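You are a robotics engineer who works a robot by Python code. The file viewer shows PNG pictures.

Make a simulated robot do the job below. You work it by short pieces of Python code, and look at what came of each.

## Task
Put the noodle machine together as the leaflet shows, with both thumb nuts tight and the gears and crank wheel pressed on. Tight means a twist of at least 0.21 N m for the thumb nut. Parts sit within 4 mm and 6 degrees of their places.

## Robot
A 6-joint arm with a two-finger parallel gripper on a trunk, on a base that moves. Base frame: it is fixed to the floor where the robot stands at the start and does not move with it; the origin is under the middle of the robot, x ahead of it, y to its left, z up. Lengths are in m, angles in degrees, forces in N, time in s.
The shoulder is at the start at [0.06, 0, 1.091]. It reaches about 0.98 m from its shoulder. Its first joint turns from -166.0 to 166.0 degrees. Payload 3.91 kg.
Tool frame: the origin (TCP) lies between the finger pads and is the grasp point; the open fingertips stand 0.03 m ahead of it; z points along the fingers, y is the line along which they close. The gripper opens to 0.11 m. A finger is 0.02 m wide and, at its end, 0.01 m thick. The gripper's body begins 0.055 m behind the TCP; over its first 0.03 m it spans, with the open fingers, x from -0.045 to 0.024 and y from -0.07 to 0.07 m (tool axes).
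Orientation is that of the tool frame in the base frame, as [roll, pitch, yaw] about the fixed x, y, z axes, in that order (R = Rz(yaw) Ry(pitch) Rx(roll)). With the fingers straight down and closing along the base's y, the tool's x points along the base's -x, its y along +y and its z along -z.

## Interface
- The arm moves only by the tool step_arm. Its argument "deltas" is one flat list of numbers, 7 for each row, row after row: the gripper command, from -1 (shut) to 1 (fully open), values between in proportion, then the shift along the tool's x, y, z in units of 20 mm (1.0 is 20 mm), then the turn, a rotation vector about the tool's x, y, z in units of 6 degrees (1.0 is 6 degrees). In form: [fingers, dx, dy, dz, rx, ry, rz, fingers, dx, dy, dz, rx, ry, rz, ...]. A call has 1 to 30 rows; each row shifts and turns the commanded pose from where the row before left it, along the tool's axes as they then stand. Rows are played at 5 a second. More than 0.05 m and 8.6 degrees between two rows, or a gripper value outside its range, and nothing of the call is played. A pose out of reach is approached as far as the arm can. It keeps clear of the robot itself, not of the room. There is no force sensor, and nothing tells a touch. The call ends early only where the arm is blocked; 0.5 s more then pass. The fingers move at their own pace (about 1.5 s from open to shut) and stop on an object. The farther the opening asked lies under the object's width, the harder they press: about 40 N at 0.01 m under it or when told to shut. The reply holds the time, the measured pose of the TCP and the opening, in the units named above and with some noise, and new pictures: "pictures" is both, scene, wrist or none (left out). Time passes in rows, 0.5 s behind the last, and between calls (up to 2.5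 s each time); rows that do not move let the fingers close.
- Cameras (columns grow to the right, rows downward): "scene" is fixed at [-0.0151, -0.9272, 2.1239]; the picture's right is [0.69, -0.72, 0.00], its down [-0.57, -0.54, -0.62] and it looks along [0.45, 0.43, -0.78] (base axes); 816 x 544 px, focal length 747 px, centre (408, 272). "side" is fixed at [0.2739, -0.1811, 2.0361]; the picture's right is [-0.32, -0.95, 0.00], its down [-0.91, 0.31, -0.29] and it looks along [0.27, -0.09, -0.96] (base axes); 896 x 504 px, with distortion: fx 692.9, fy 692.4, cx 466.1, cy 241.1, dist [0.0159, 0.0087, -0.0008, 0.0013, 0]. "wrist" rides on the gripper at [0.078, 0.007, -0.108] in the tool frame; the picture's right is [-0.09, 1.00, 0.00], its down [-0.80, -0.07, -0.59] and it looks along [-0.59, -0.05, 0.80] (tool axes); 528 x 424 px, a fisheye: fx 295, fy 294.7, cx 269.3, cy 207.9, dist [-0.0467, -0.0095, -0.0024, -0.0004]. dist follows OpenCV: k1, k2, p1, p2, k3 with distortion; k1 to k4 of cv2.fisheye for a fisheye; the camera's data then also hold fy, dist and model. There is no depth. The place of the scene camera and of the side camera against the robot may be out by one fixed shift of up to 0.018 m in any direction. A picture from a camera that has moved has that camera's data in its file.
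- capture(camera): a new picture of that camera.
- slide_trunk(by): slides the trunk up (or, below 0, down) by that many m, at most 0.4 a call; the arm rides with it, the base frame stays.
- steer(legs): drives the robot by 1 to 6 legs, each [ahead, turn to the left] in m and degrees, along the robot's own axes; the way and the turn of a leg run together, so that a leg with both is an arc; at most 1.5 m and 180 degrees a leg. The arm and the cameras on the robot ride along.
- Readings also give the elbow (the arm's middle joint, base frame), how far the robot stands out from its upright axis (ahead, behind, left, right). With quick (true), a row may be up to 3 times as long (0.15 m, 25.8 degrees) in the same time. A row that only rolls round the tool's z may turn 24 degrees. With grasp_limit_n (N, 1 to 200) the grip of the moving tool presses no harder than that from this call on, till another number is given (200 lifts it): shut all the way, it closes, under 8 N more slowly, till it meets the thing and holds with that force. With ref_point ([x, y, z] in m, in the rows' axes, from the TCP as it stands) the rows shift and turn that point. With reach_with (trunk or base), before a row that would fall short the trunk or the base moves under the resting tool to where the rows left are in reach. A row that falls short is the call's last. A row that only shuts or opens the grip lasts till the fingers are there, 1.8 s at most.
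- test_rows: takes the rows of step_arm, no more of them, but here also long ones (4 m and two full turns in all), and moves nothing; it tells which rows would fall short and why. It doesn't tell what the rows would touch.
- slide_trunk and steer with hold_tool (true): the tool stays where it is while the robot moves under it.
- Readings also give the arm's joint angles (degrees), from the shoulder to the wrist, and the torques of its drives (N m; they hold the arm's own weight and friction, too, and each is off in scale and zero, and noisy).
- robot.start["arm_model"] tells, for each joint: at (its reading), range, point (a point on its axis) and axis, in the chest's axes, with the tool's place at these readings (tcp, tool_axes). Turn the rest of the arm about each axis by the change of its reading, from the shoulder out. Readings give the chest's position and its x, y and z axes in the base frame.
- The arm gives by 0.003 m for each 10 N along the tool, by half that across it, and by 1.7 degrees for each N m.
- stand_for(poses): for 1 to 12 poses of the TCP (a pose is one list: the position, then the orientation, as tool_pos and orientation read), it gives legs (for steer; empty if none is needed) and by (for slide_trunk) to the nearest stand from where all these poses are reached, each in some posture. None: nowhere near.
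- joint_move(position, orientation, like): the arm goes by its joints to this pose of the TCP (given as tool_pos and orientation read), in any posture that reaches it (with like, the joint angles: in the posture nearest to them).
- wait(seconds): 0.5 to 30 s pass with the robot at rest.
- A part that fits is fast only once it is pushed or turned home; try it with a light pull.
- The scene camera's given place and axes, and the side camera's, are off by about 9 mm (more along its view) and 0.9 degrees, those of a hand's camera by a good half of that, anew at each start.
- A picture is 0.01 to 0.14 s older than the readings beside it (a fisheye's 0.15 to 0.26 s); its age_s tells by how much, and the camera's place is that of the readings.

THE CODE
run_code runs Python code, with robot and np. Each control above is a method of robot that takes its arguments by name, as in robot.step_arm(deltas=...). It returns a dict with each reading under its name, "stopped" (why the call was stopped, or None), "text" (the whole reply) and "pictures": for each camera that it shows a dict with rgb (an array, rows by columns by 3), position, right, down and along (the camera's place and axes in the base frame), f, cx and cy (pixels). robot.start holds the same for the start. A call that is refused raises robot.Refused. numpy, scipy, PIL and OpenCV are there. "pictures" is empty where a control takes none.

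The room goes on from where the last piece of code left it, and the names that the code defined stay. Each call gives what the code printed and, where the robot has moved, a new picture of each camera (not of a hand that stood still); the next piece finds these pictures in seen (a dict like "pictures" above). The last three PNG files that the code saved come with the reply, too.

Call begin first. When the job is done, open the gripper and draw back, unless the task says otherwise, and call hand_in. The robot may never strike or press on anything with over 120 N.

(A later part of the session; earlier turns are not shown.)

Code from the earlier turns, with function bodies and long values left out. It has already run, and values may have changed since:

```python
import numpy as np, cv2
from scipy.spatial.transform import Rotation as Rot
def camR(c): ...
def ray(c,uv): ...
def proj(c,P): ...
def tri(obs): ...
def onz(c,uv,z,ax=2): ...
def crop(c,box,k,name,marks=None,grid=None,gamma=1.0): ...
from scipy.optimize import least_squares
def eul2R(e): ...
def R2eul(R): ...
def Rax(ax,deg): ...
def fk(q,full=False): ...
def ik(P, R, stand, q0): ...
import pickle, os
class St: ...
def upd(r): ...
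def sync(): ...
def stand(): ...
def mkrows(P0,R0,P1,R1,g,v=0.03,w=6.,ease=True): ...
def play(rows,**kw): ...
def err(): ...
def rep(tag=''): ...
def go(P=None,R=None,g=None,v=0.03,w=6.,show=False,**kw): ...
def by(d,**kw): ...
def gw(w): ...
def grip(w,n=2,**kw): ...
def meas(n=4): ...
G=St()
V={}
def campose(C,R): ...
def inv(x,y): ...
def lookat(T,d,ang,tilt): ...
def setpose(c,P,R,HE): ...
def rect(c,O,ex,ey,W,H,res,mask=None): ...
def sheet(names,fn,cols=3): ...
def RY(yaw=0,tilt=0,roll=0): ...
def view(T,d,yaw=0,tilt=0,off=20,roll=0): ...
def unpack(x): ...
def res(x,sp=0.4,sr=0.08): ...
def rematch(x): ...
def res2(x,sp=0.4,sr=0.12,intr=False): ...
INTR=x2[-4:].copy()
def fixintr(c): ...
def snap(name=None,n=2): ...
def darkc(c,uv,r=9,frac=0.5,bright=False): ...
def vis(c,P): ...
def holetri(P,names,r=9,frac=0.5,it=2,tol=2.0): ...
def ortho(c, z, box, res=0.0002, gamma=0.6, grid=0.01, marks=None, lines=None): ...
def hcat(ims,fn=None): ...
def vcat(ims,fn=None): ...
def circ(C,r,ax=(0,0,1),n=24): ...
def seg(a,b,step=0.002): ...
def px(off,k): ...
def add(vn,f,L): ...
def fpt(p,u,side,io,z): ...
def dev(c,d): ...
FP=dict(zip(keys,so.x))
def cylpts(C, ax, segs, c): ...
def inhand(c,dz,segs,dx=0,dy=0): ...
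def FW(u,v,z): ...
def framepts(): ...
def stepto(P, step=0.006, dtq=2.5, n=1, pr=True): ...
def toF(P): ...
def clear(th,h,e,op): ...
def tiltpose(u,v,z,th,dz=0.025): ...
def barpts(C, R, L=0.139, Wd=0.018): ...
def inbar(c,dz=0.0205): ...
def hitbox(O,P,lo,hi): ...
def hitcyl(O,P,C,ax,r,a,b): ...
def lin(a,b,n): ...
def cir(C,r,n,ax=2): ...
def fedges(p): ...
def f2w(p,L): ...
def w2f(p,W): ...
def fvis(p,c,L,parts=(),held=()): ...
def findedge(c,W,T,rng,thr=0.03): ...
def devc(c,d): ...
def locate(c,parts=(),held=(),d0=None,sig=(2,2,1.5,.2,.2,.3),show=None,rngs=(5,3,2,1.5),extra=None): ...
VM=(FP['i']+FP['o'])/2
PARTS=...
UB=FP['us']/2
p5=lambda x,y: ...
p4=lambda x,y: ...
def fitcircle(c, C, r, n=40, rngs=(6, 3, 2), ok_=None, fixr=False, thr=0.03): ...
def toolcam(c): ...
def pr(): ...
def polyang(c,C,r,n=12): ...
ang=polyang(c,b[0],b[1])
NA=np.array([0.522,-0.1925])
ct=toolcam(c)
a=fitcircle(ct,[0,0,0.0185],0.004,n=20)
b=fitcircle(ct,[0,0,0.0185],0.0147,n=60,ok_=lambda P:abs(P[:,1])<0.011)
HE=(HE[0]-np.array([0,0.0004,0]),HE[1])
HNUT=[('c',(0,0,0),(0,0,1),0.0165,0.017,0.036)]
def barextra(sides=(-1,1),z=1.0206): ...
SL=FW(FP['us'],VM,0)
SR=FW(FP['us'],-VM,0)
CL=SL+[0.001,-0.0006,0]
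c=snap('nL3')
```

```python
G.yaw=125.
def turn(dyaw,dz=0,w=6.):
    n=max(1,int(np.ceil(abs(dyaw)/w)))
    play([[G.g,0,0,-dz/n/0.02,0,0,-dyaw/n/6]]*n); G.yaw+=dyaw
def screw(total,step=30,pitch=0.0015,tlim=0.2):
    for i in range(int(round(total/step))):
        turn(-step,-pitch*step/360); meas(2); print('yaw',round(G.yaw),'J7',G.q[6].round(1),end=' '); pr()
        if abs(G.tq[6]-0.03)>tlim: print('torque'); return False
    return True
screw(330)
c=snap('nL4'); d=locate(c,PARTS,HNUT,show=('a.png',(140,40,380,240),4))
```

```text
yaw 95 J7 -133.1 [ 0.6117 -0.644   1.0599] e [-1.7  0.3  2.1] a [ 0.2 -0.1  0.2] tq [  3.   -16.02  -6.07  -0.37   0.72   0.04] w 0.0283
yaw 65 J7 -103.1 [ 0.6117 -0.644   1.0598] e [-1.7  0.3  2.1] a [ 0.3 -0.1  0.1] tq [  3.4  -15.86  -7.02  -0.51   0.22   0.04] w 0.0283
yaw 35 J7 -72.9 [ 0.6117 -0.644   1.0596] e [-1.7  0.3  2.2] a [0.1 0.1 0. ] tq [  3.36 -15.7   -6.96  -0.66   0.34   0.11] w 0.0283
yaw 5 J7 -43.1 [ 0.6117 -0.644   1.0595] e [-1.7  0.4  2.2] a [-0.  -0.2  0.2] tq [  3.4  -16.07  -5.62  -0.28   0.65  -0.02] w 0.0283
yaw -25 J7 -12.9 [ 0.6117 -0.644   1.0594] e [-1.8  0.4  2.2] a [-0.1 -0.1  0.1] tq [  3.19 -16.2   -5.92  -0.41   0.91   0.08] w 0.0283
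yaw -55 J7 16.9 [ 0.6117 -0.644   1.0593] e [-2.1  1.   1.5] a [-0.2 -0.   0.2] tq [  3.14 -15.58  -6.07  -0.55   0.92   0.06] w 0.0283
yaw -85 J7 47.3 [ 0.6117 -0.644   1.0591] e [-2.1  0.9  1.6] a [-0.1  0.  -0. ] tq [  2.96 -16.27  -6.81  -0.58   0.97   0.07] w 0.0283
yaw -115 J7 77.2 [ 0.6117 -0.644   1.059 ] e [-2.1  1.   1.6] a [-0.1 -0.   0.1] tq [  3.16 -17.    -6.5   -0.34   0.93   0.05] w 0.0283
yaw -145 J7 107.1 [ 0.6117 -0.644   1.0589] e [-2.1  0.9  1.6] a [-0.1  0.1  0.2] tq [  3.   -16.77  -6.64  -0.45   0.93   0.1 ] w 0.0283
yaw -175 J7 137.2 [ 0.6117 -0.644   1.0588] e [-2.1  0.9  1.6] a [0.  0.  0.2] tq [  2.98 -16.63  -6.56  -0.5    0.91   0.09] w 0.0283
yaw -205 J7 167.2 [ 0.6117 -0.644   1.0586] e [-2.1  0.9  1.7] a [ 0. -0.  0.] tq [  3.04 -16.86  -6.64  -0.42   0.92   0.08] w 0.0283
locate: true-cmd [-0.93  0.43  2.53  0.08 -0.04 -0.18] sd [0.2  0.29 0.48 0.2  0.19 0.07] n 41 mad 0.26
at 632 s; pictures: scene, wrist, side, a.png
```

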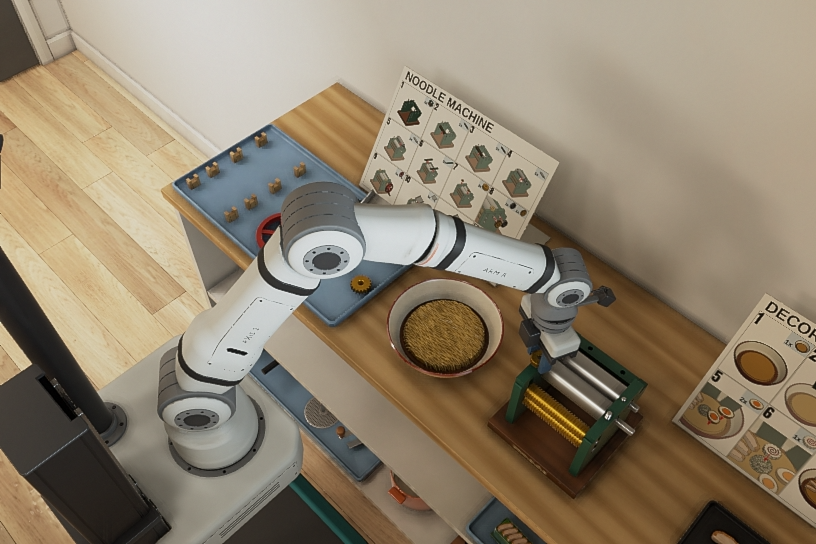

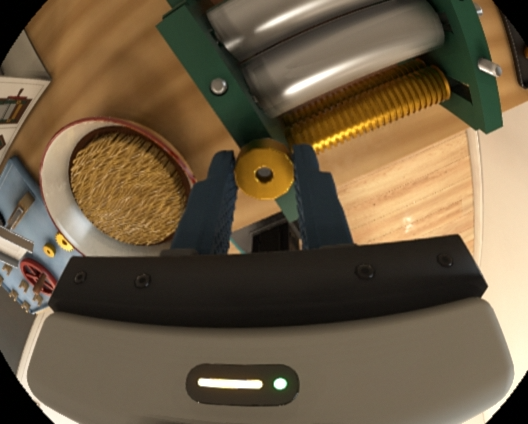

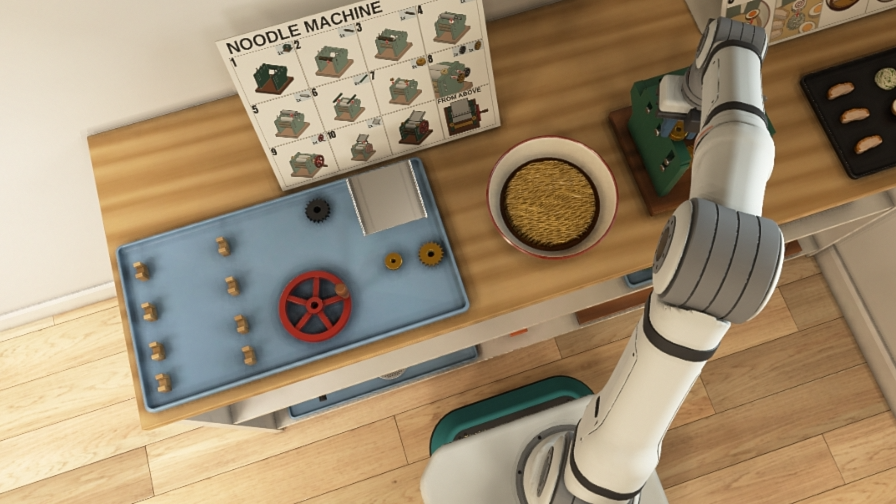

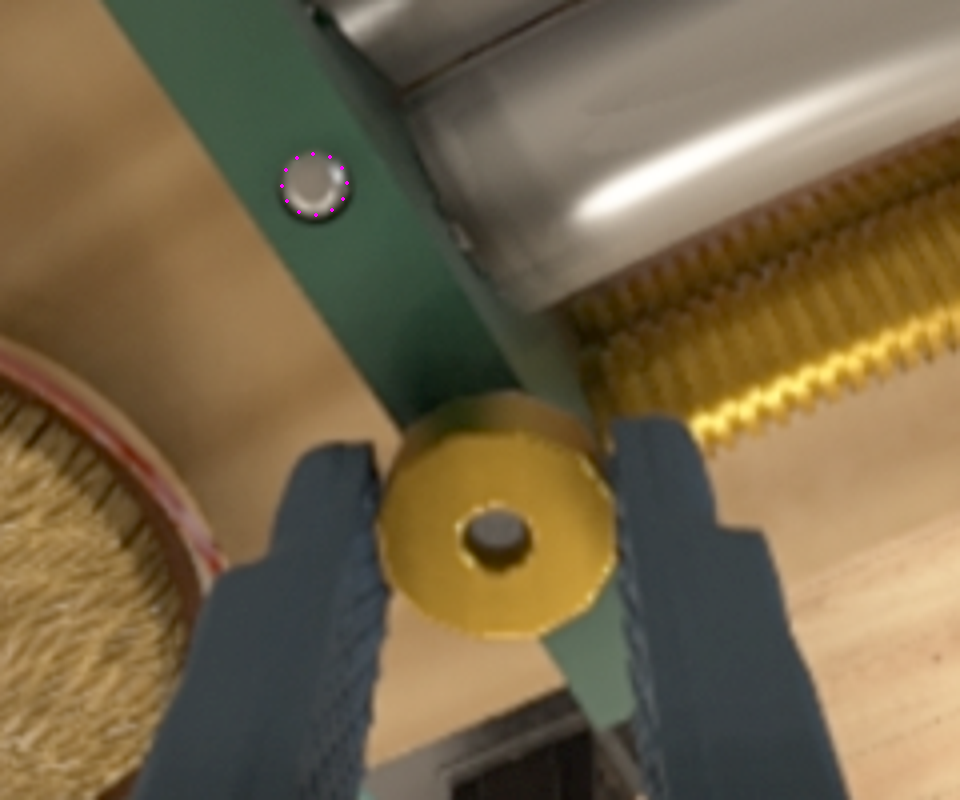

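```python
def rewind(back=330,pre=0.0015,shift=(0,0)):
    by([0,0,pre]); grip(0.042,3); by([shift[0],shift[1],0]); turn(back,w=20); meas(1); pr(); grip(0.0,3); meas(1); pr(); by([0,0,-pre*0.8])
rewind(shift=(0.0005,0))
ok=screw(330,pitch=0.002)
c=snap('nL5'); crop(c,(200,100,330,220),6,'a.png')
```

```text
[ 0.6122 -0.644   1.0601] e [-3.  -0.9  1.6] a [ 0.1  0.2 -0.1] tq [  1.45 -17.73  -8.02   0.14   0.12   0.11] w 0.0424
[ 0.6122 -0.644   1.0601] e [-2.2  1.3  0.9] a [ 0.2  0.2 -0.1] tq [  3.03 -18.07  -9.11  -0.49  -0.03   0.03] w 0.0281
yaw 95 J7 -133.2 [ 0.6122 -0.644   1.0588] e [-2.1  1.3  2.1] a [ 0.2 -0.1  0.3] tq [  3.23 -15.92  -7.22  -0.45   0.15   0.07] w 0.0281
yaw 65 J7 -102.9 [ 0.6122 -0.644   1.0586] e [-1.9  1.3  2.2] a [ 0.2 -0.1  0. ] tq [  3.32 -16.86  -7.73  -0.66   0.26   0.06] w 0.0281
yaw 35 J7 -72.9 [ 0.6122 -0.644   1.0584] e [-1.7  1.2  2.3] a [ 0.1 -0.2 -0.1] tq [  3.39 -15.61  -6.84  -0.66   0.27   0.1 ] w 0.0281
yaw 5 J7 -43.1 [ 0.6122 -0.644   1.0583] e [-1.7  1.   2.3] a [ 0.  -0.2  0.2] tq [  3.61 -16.87  -7.56  -0.6    0.29   0.07] w 0.0281
yaw -25 J7 -12.9 [ 0.6122 -0.644   1.0581] e [-1.7  0.9  2.4] a [-0.1 -0.3  0.2] tq [  1.84 -16.9   -6.93   0.09   0.79   0.09] w 0.0281
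yaw -55 J7 17.3 [ 0.6122 -0.644   1.0579] e [-2.5  0.2  1.6] a [-0.  -0.1 -0.1] tq [  1.87 -16.8   -6.82   0.07   0.78   0.08] w 0.0281
yaw -85 J7 47.4 [ 0.6122 -0.644   1.0578] e [-2.6  0.1  1.6] a [-0.3 -0.1  0.1] tq [  1.12 -16.84  -6.62   0.29   0.79   0.06] w 0.0281
yaw -115 J7 77.4 [ 0.6122 -0.644   1.0576] e [-2.8  0.2  1.7] a [-0.2 -0.   0.1] tq [  1.04 -16.8   -6.71   0.31   0.81   0.08] w 0.0281
yaw -145 J7 107.2 [ 0.6122 -0.644   1.0574] e [-2.9  0.3  1.8] a [-0.1  0.2  0.3] tq [  1.66 -16.75  -8.16   0.21   0.08   0.05] w 0.0281
yaw -175 J7 137.2 [ 0.6122 -0.644   1.0573] e [-2.9  0.4  1.8] a [0.1 0.2 0.2] tq [  1.62 -17.12  -8.16   0.19   0.06   0.  ] w 0.0281
yaw -205 J7 167.1 [ 0.6122 -0.644   1.0571] e [-2.9  0.6  1.9] a [0.2 0.2 0.2] tq [  1.68 -17.02  -8.     0.16   0.08  -0.01] w 0.0281
at 665 s; pictures: scene, wrist, side, a.png
```

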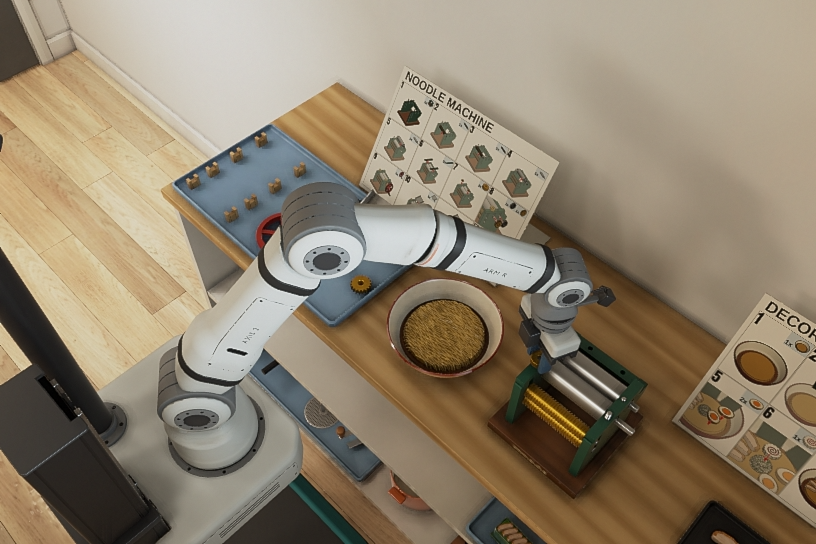

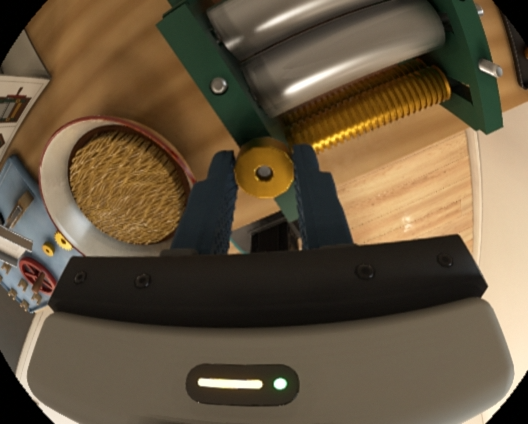

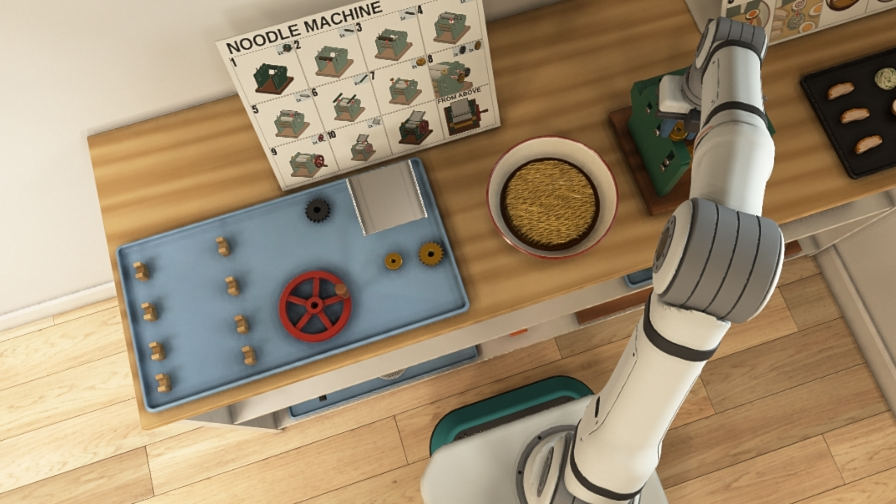

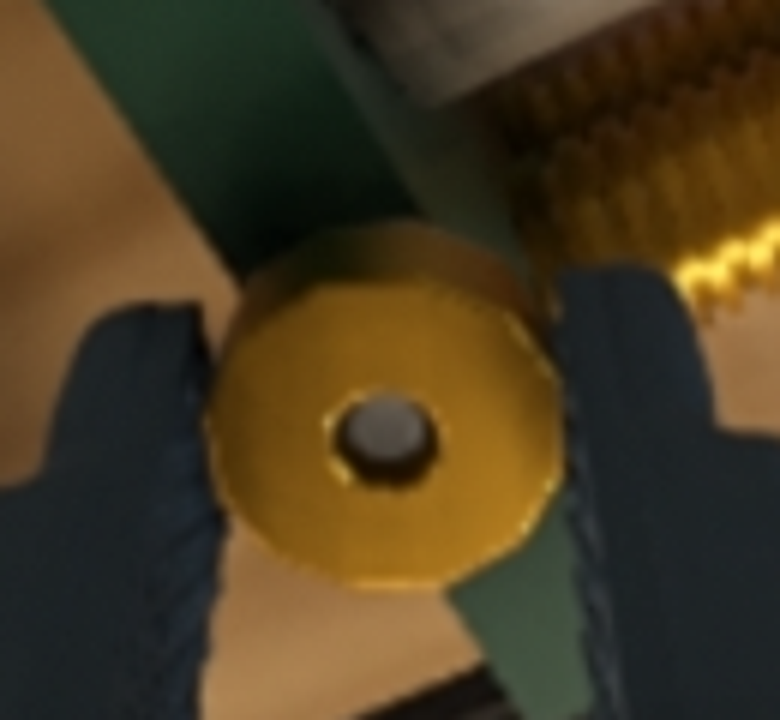

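```python
def screw(total,step=5,pitch=0.00135,tlim=0.14):
    log=[]
    for i in range(int(round(total/step))):
        turn(-step,-pitch*step/360); log.append(G.tq[6])
        if i%16==15: print('yaw',round(G.yaw),'t7',np.mean(log[-16:]).round(3),end=' '); pr()
        if G.tq[6]-0.04>tlim:
            meas(4)
            if G.tq[6]-0.04>tlim: print('torque at yaw',G.yaw,np.round(log[-8:],2)); pr(); return False
    return True
for k in range(4):
    rewind(pre=0.0015); 
    ok=screw(330)
    c=snap('nL6_%d'%k)
    if not ok: break
crop(c,(200,100,330,220),6,'a.png')
```

```text
[ 0.6122 -0.644   1.0586] e [-1.7  0.5  3.7] a [0.  0.3 0.1] tq [  1.66 -17.17  -8.29   0.16   0.17   0.08] w 0.0423
[ 0.6122 -0.644   1.0586] e [-3.3  2.   2.7] a [0.  0.3 0.1] tq [  2.   -16.76  -8.    -0.1    0.15   0.03] w 0.0281
yaw 45 t7 0.072 [ 0.6122 -0.644   1.0571] e [-1.6  0.5  4.7] a [ 0.2 -0.1  0.1] tq [  3.18 -15.47  -6.86  -0.42   0.25   0.08] w 0.0281
yaw -35 t7 0.062 [ 0.6122 -0.644   1.0568] e [-0.8 -0.6  3.2] a [-0.1 -0.1  0.1] tq [  3.05 -15.98  -5.89  -0.31   0.75   0.06] w 0.0281
yaw -115 t7 0.061 [ 0.6122 -0.644   1.0565] e [-1.9  0.2  3.4] a [-0.3  0.   0.1] tq [  1.36 -16.89  -6.68   0.27   0.82   0.03] w 0.0281
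yaw -195 t7 0.054 [ 0.6122 -0.644   1.0562] e [-2.4  0.3  4.3] a [0.1 0.1 0.1] tq [  1.51 -16.87  -8.08   0.2    0.05   0.05] w 0.0281
[ 0.6122 -0.644   1.0577] e [-1.3  0.5  6. ] a [-0.   0.2 -0.2] tq [  1.62 -17.34  -7.98   0.1    0.19   0.09] w 0.0422
[ 0.6122 -0.644   1.0577] e [-1.4  0.3  5.7] a [-0.   0.2 -0.2] tq [  3.07 -16.89  -7.82  -0.39   0.25   0.  ] w 0.0282
yaw 45 t7 0.069 [ 0.6122 -0.644   1.0562] e [-1.2 -0.2  6.4] a [ 0.   0.3 -0.2] tq [  1.16 -16.43  -7.07   0.28   0.83   0.06] w 0.0282
yaw -35 t7 0.049 [ 0.6122 -0.644   1.0559] e [-1.3 -0.2  6.5] a [0.3 0.1 0.1] tq [  1.55 -17.22  -7.85   0.22   0.08   0.02] w 0.0282
yaw -115 t7 0.062 [ 0.6122 -0.644   1.0556] e [-2.5  0.6  5.3] a [ 0.  -0.2  0.2] tq [  3.46 -16.91  -7.9   -0.45   0.19   0.  ] w 0.0282
yaw -195 t7 0.059 [ 0.6122 -0.644   1.0553] e [-2.5  0.6  5.3] a [-0.2 -0.  -0.1] tq [  1.25 -16.45  -6.91   0.38   0.88   0.06] w 0.0282
[ 0.6122 -0.644   1.0567] e [-1.1  0.7  5.2] a [-0.   0.4 -0.1] tq [  1.44 -17.35  -8.22   0.12   0.14   0.11] w 0.0423
[ 0.6122 -0.644   1.0567] e [-1.3 -0.5  4. ] a [-0.   0.4 -0.1] tq [  1.71 -18.4   -9.47   0.03   0.03   0.03] w 0.0282
yaw 45 t7 0.069 [ 0.6122 -0.644   1.0552] e [-1.3 -0.6  5.2] a [ 0.1  0.2 -0. ] tq [  1.96 -16.57  -7.88   0.06   0.1    0.07] w 0.0282
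torque at yaw -20.0 [0.13 0.16 0.15 0.19 0.23 0.25 0.26 0.3 ]
[ 0.6122 -0.644   1.055 ] e [-1.4 -0.7  5.3] a [ 0.2 -0.1  0. ] tq [  1.8  -15.82  -7.08   0.15   0.12   0.18] w 0.0282
at 789 s; pictures: scene, wrist, side, a.png
```

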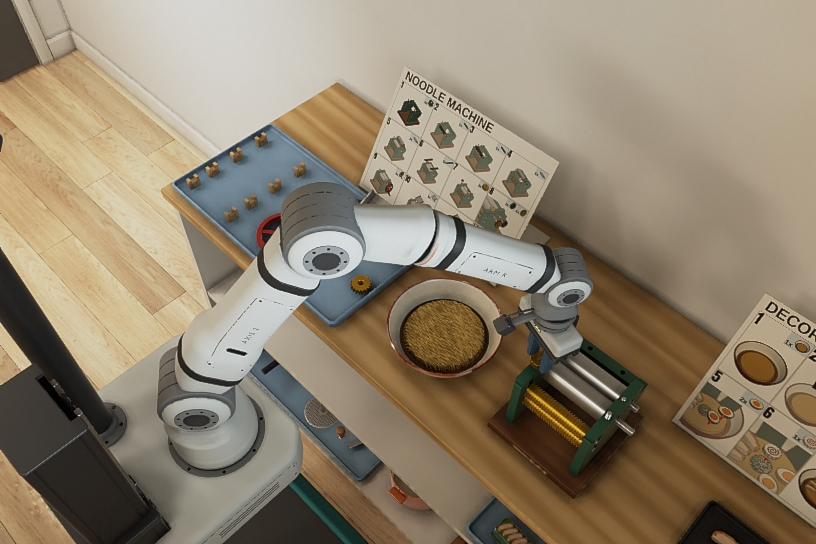

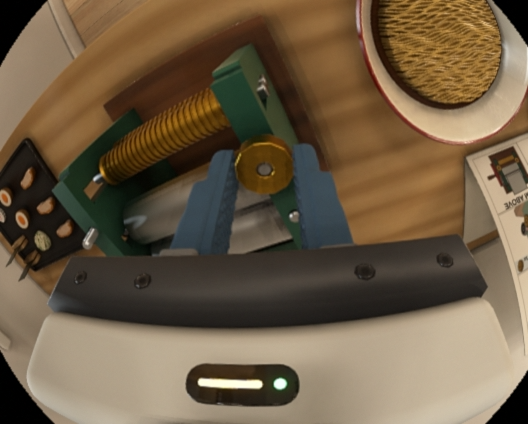

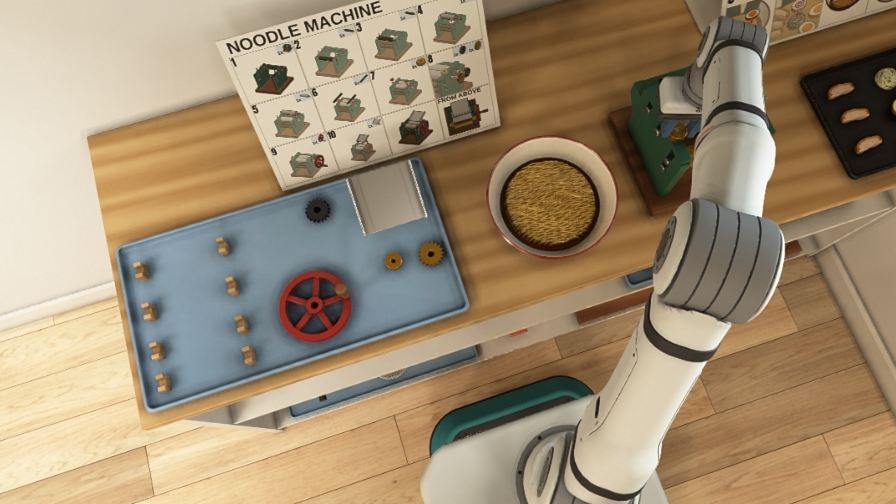

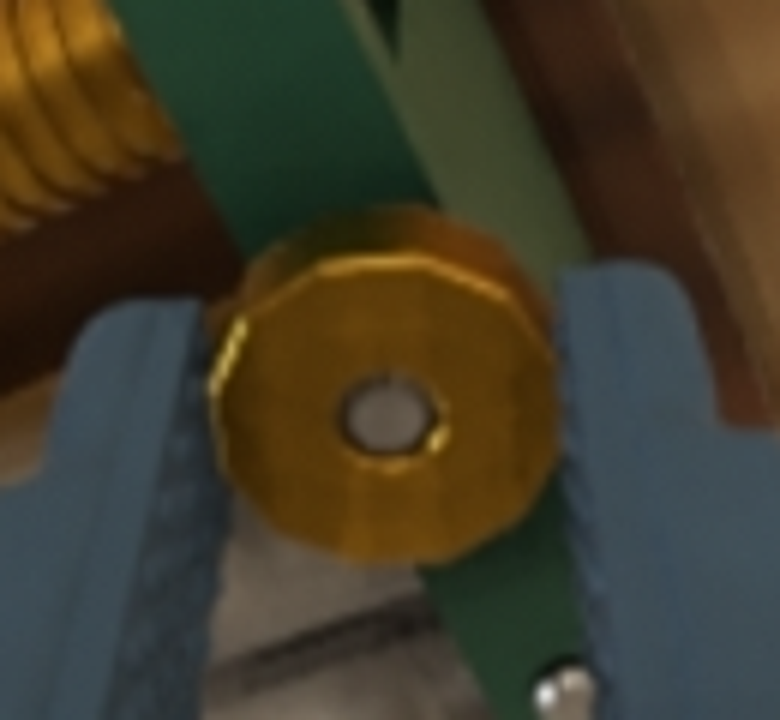

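```python
def tighten(target=0.42,maxdeg=60,step=4):
    log=[]
    for i in range(int(maxdeg/step)):
        turn(-step); log.append(G.tq[6]); print('yaw',G.yaw,'J7',G.q[6],'t7',G.tq[6],'w',G.w,'a',err()[1].round(1))
        if len(log)>=2 and np.mean(log[-2:])>=target: return True
    return False
print(tighten())
c=snap('nL7'); ct=toolcam(c); b=fitcircle(ct,[0,0,0.023],0.0145,n=60,ok_=lambda P:abs(P[:,1])<0.011); print(b,polyang(ct,b[0],b[1]))
meas(4); pr(); crop(c,(200,100,330,220),6,'a.png')
```

```text
yaw -24.0 J7 -14.7 t7 0.21 w 0.0282 a [ 0.1 -0.   0.7]
yaw -28.0 J7 -10.6 t7 0.33 w 0.0282 a [ 0.2 -0.   0.6]
yaw -32.0 J7 -6.4 t7 0.35 w 0.0282 a [0.1 0.  0.4]
yaw -36.0 J7 -2.3 t7 0.34 w 0.0282 a [0.2 0.1 0.6]
yaw -40.0 J7 1.7 t7 0.4 w 0.0282 a [0.1 0.  0.5]
yaw -44.0 J7 5.6 t7 0.42 w 0.0282 a [0.1 0.  0.7]
yaw -48.0 J7 9.5 t7 0.46 w 0.0282 a [ 0.1 -0.   0.8]
True
(array([0.0012, 0.0001, 0.023 ]), np.float64(0.014577273239146376), 34, 0.11) (np.float64(-1.1), 0.136)
[ 0.6122 -0.644   1.055 ] e [-1.4 -0.7  5.3] a [0.1 0.  0.3] tq [  1.49 -16.83  -8.06   0.29   0.15   0.2 ] w 0.0282
at 794 s; pictures: scene, wrist, side, a.png
```

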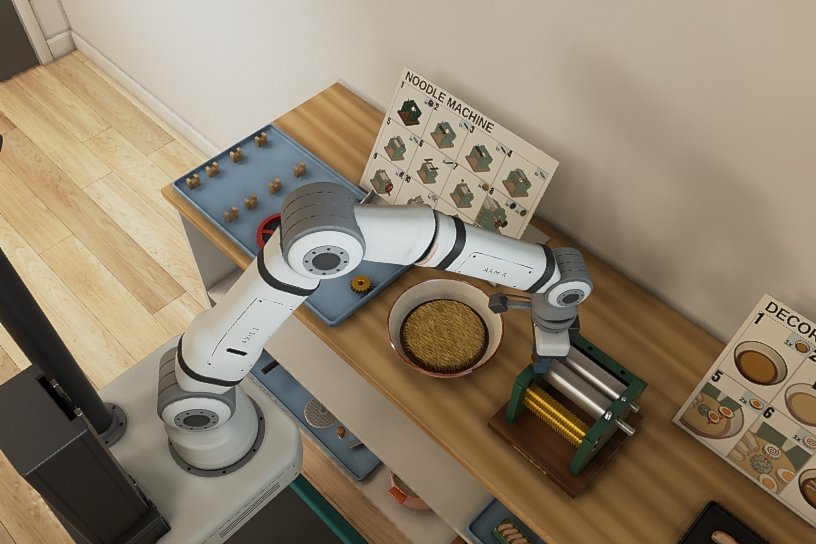

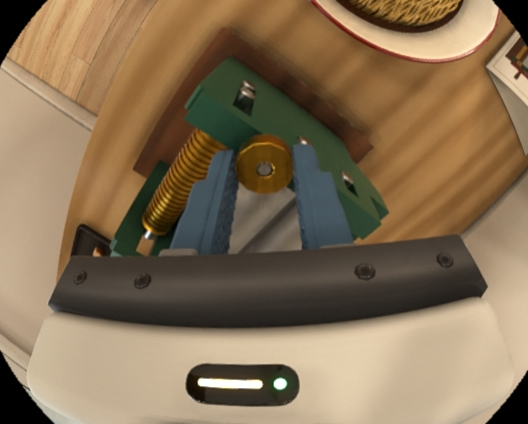

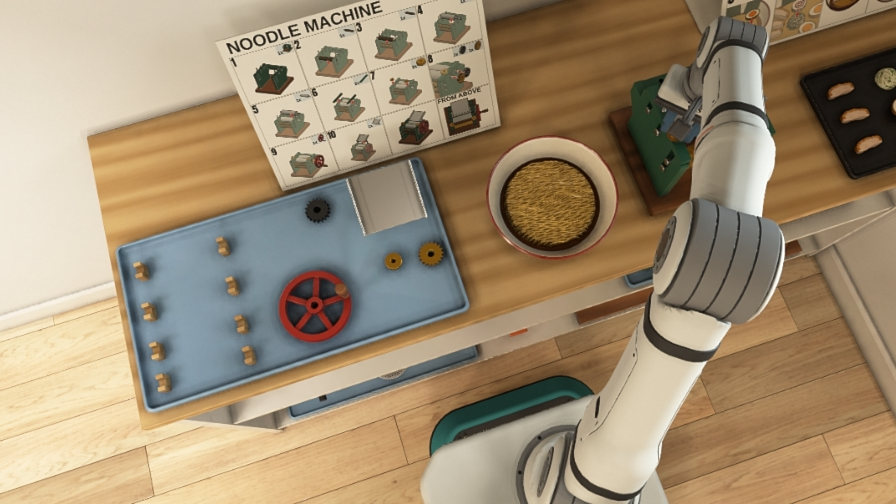

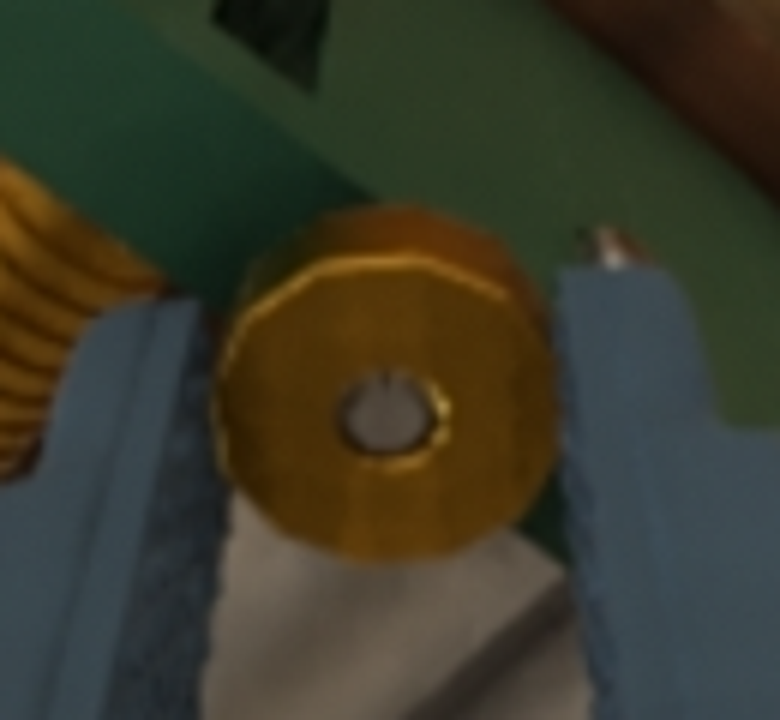

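```python
grip(0.045,3); by([0,0,0.04],v=0.012)
PARTS.append(('c',(FP['us'],VM,0),(0,0,1),0.0165,1.02,1.038))
def resync(d):
    G.P=G.P+d[:3]/1000; G.R=Rot.from_rotvec(np.radians(d[3:])).as_matrix()@G.R
def refviews(d0,poses=None,held=()):
    ds=[]
    for P,R in poses or [(FW(0,0,1.11),RY(0)),(FW(-0.02,0,1.11),RY(90)),(FW(-0.02,0,1.11),RY(0)),(FW(-0.02,0,1.11),RY(-90))]:
        go(P,R,w=8); meas(1); c=snap('ref'); d=locate(c,PARTS,held,d0=d0,sig=(6,6,6,.25,.25,.5),extra=barextra()); ds.append(d); pr()
    return np.array(ds)
go(g=1.0); ds=refviews([-1,0.5,5,0,0,0]); print(ds.mean(0))
locate(V['ref'],PARTS,d0=ds[-1],sig=(6,6,6,.25,.25,.5),extra=barextra(),show=('a.png',(100,0,420,260),4))
```

```text
locate: true-cmd [-0.7   0.01  6.66  0.19  0.04 -0.2 ] sd [0.29 0.52 0.29 0.22 0.12 0.08] n 126 mad 0.17
[ 0.6558 -0.7162  1.11  ] e [-1.   0.2  4.8] a [ 0.2 -0.1 -0.4] tq [  1.52 -20.59  -8.73   0.12   0.17   0.06] w 0.11
locate: true-cmd [-1.36  0.56  5.88  0.06  0.05 -0.16] sd [0.32 0.29 0.38 0.13 0.14 0.06] n 128 mad 0.09
[ 0.6358 -0.7159  1.11  ] e [-1.  -0.   6.1] a [0.1 0.2 0. ] tq [  1.48 -19.37  -8.72   0.11   0.21   0.07] w 0.11
locate: true-cmd [-0.95  1.16  6.25  0.08  0.05 -0.12] sd [0.28 0.47 0.29 0.19 0.12 0.07] n 133 mad 0.18
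[ 0.6358 -0.7159  1.11  ] e [-1.8  0.1  5.3] a [-0.  0.  0.] tq [  1.65 -18.79  -8.83   0.14   0.16  -0.02] w 0.11
locate: true-cmd [-0.59  0.09  5.84  0.08  0.4   0.16] sd [0.38 0.4  0.4  0.17 0.16 0.06] n 112 mad 0.11
[ 0.6358 -0.7159  1.11  ] e [-2.2  0.6  5. ] a [-0.   0.3  0.3] tq [  1.37 -19.53  -8.9    0.19   0.2   -0.03] w 0.11
[-0.9002  0.4545  6.1569  0.1042  0.1352 -0.0788]
locate: true-cmd [-0.59  0.09  5.84  0.08  0.4   0.16] sd [0.38 0.4  0.4  0.17 0.16 0.06] n 112 mad 0.11
at 812 s; pictures: scene, wrist, side, a.png
```

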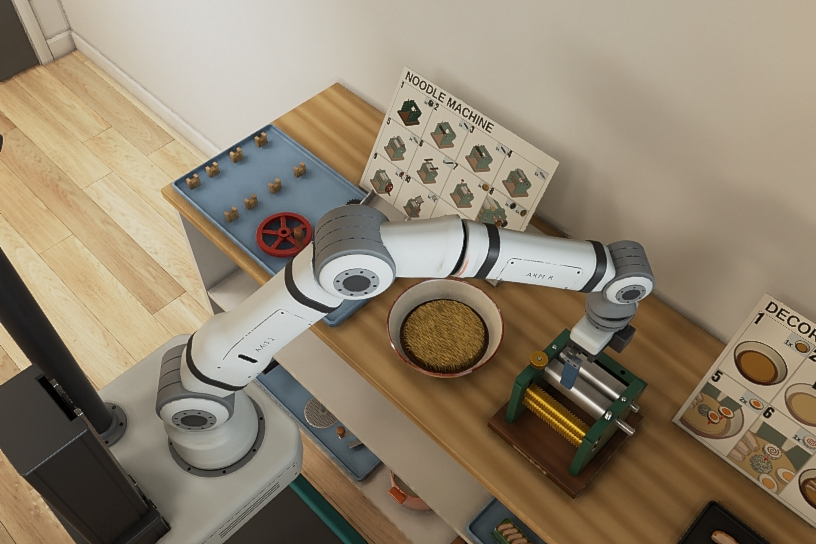

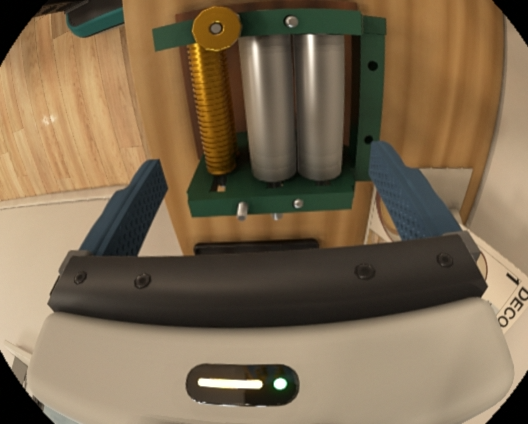

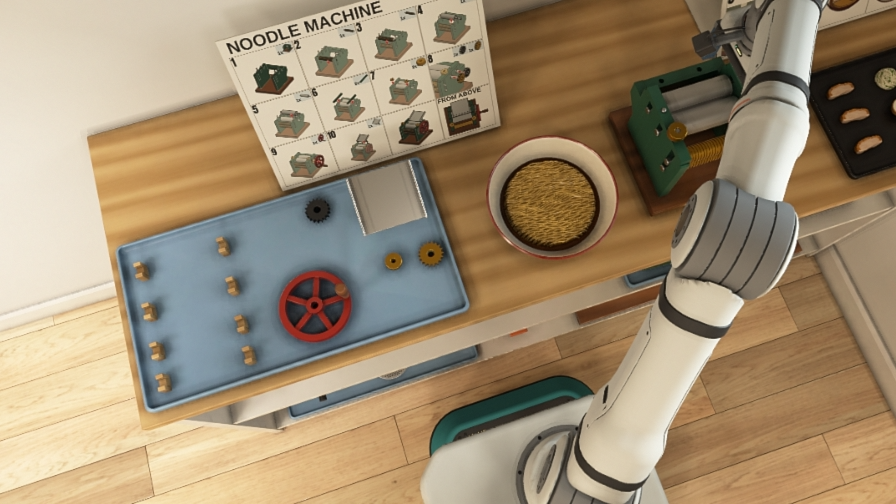

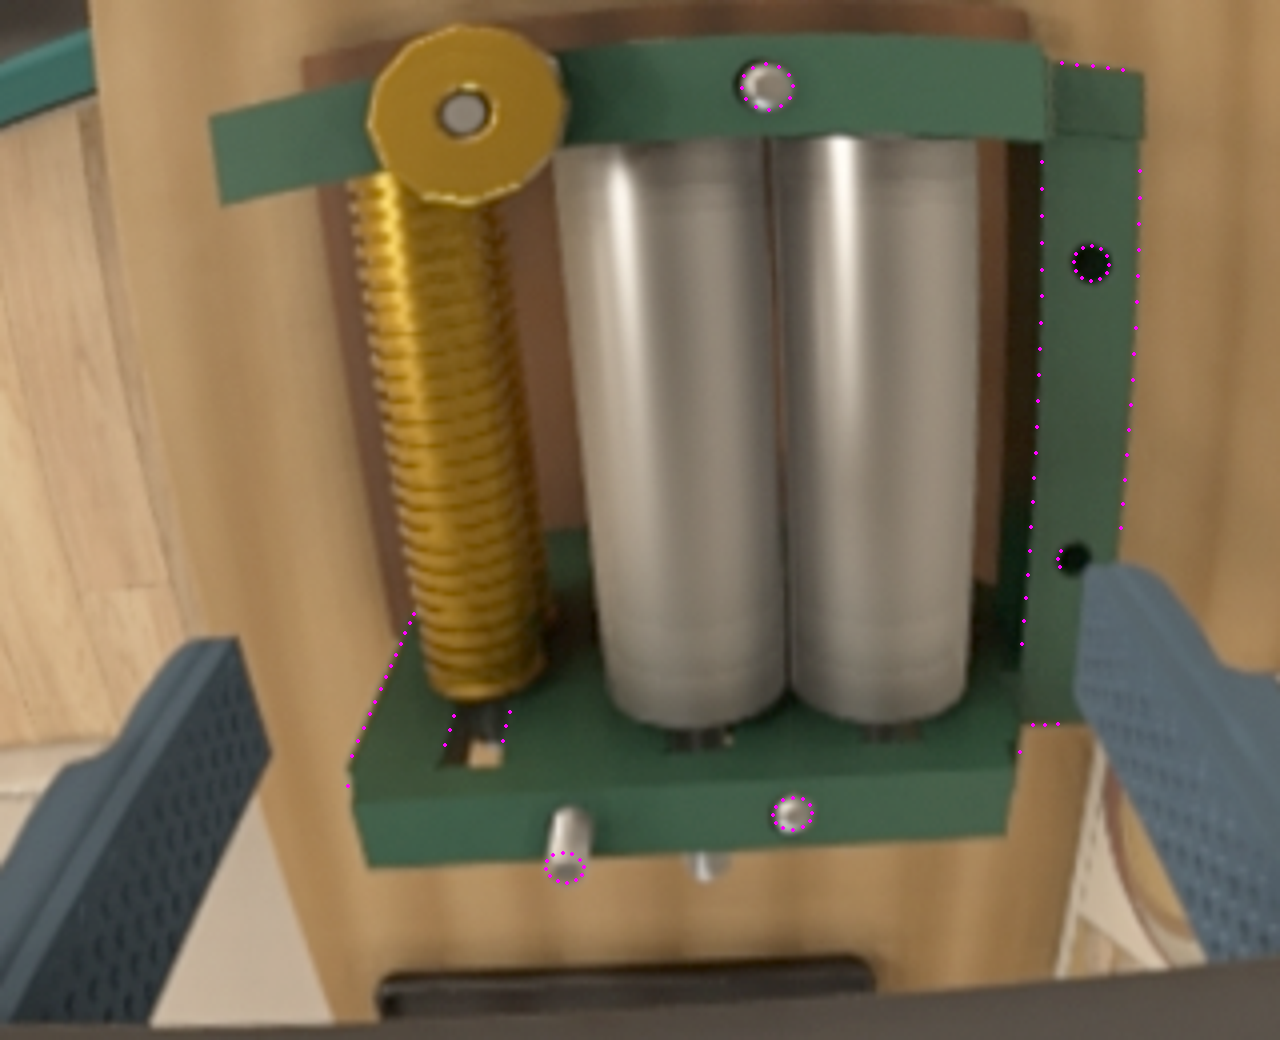

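```python
resync(np.r_[ds.mean(0)[:3],0,0,0])
PARTS=[p for p in PARTS if p[0]!='b']+[('b',(UB-0.0688,sg*VM-0.0084,1.009),(UB+0.0688,sg*VM+0.0084,1.02)) for sg in(-1,1)]
go([0.58,-0.6,1.14],RY(0),w=8); go([0.56,-0.153,1.10],RY(0,10),g=gw(0.048))
def tpose(C,R,dz): return np.array(C)-R[:,2]*dz
NB=np.array([0.6048,-0.153,0.868]); R=RY(0,10)
go(tpose(NB,R,0.07),R,v=0.015); meas(1); c=snap('nBpre')
a=fitcircle(c,[*NB[:2],0.874],0.004,n=20); b=fitcircle(c,[*NB[:2],0.874],0.0147); ang=polyang(c,b[0],b[1]); print(a,b,ang)
crop(c,(200,90,330,200),7,'a.png',marks=proj(c,np.r_[circ(a[0],a[1]),circ(b[0],b[1])]),grid=20)
```

```text
(array([ 0.6046, -0.1537,  0.874 ]), np.float64(0.003834687901748817), 20, 0.04) (array([ 0.604 , -0.1538,  0.874 ]), np.float64(0.01465437578815747), 40, 0.11) (np.float64(2.4), 0.163)
at 824 s; pictures: scene, wrist, side, a.png
```

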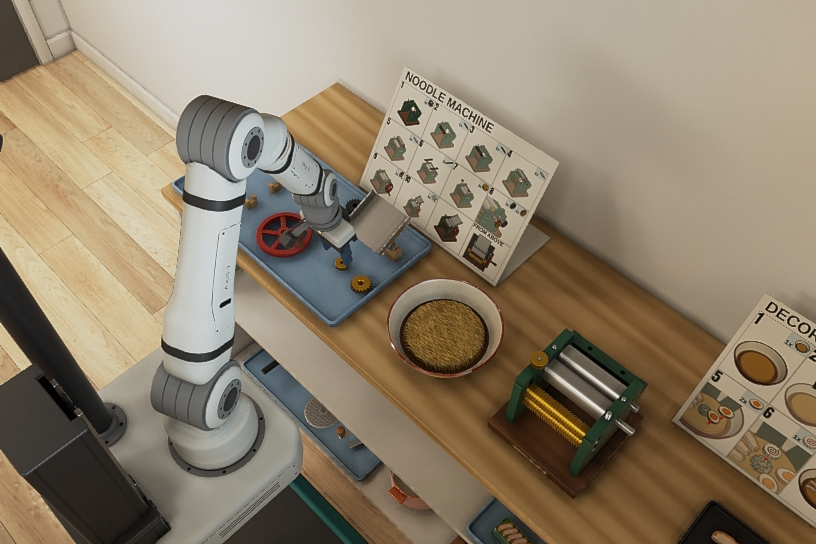

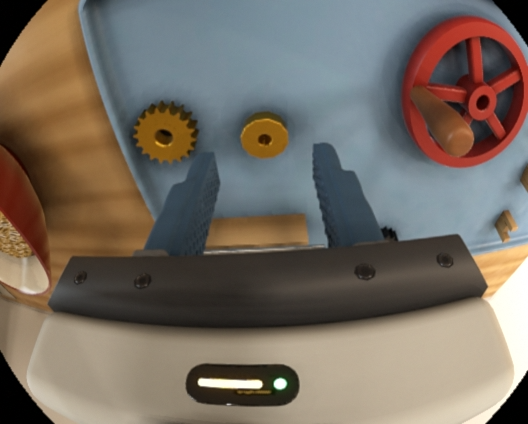

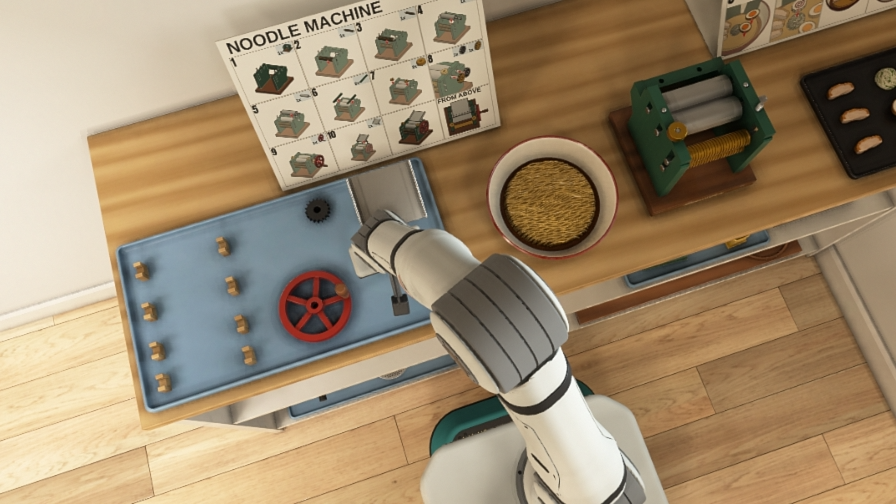

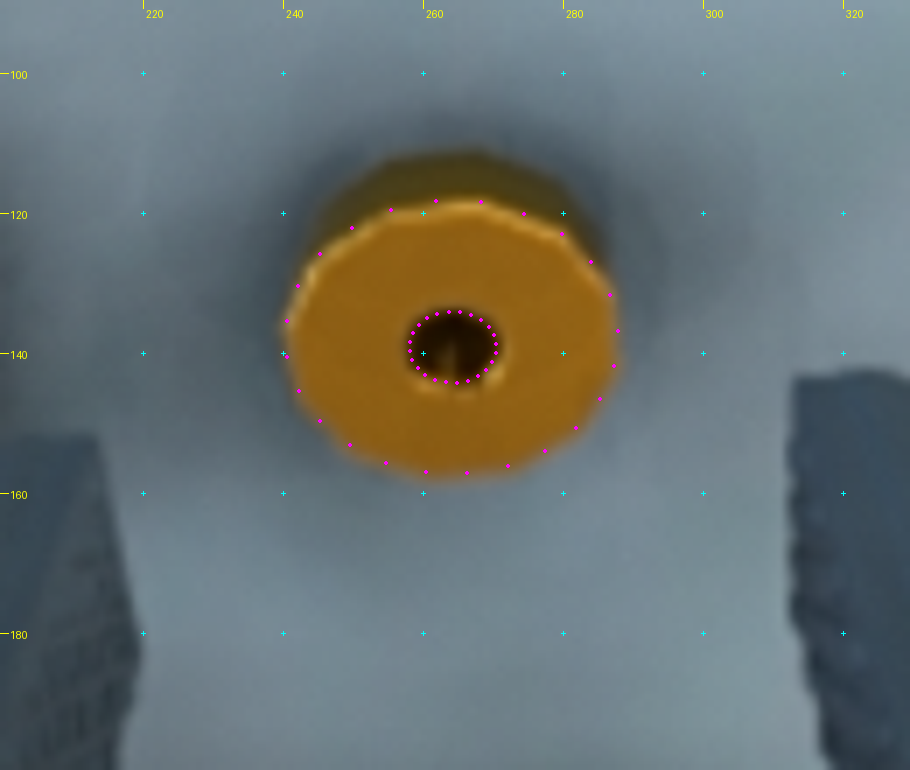

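```python
NB=np.array([0.6045,-0.1538,0.868]); R=RY(2.4,10)
go(tpose(NB,R,0.05),R,v=0.008); ok=stepto(tpose(NB,R,0.025),0.005,dtq=1.2)
assert ok
grip(0.0,3); meas(1); pr(); c=snap('nBg')
a=fitcircle(c,[*NB[:2],0.874],0.004,n=20); print(a); NT=G.R.T@(a[0]-G.P); print('nut top in tool',NT)
go(tpose(NB,R,0.06),v=0.008); go(tpose(NB,R,0.12)); go([0.56,-0.25,1.14]); go([0.58,-0.7,1.14],RY(0,10))
R=RY(0,10); go(SR+[0,0,1.085]-R@NT); go(SR+[0,0,1.059]-R@NT,v=0.008); meas(1); c=snap('nR0')
HN2=[('c',NT,R.T@np.array([0,0,1.]),0.0165,-0.017,0.001)]
d=locate(c,PARTS,HN2,extra=barextra(),show=('a.png',(150,0,480,260),4))
a=fitcircle(c,G.P+G.R@NT,0.004,n=20); print(a,G.P+G.R@NT)
```

```text
[ 0.5967 -0.1541  0.9123] e [0.5 0.8 0.5] a [-0.   0.2 -0.1] tq [  1.49 -14.35  -4.85   0.11   0.02   0.01] w 0.0483
[ 0.5976 -0.1541  0.9074] e [-1.4  0.4 -1. ] a [-0.   0.2 -0.1] tq [  1.63 -14.81  -4.73   0.1   -0.01   0.01] w 0.0483
[ 0.5984 -0.1541  0.9025] e [-1.7  0.7 -1. ] a [-0.   0.2 -0.1] tq [  1.75 -15.04  -4.52   0.11   0.     0.06] w 0.0483
[ 0.5993 -0.154   0.8975] e [-1.1 -0.9  0.1] a [-0.   0.2 -0.1] tq [  1.46 -14.83  -4.21   0.07  -0.02  -0.01] w 0.0483
[ 0.6002 -0.154   0.8926] e [-0.4 -0.8 -1.8] a [-0.   0.2 -0.1] tq [  1.58 -15.25  -4.39   0.12  -0.04   0.03] w 0.0483
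[ 0.6002 -0.154   0.8926] e [ 0.5 -0.1 -0. ] a [-0.   0.2 -0.1] tq [  1.18 -15.02  -4.69   0.1   -0.04   0.01] w 0.0281
(array([ 0.6042, -0.1538,  0.874 ]), np.float64(0.004078950146626629), 20, 0.04)
nut top in tool [-0.0008 -0.      0.019 ]
locate: true-cmd [ 0.7   0.22 -2.32  0.02 -0.07 -0.04] sd [0.23 0.2  0.32 0.13 0.09 0.08] n 183 mad 0.36
(array([ 0.6084, -0.7876,  1.059 ]), np.float64(0.004021812441769032), 20, 0.12) [ 0.6084 -0.7875  1.059 ]
at 847 s; pictures: scene, wrist, side, a.png
```

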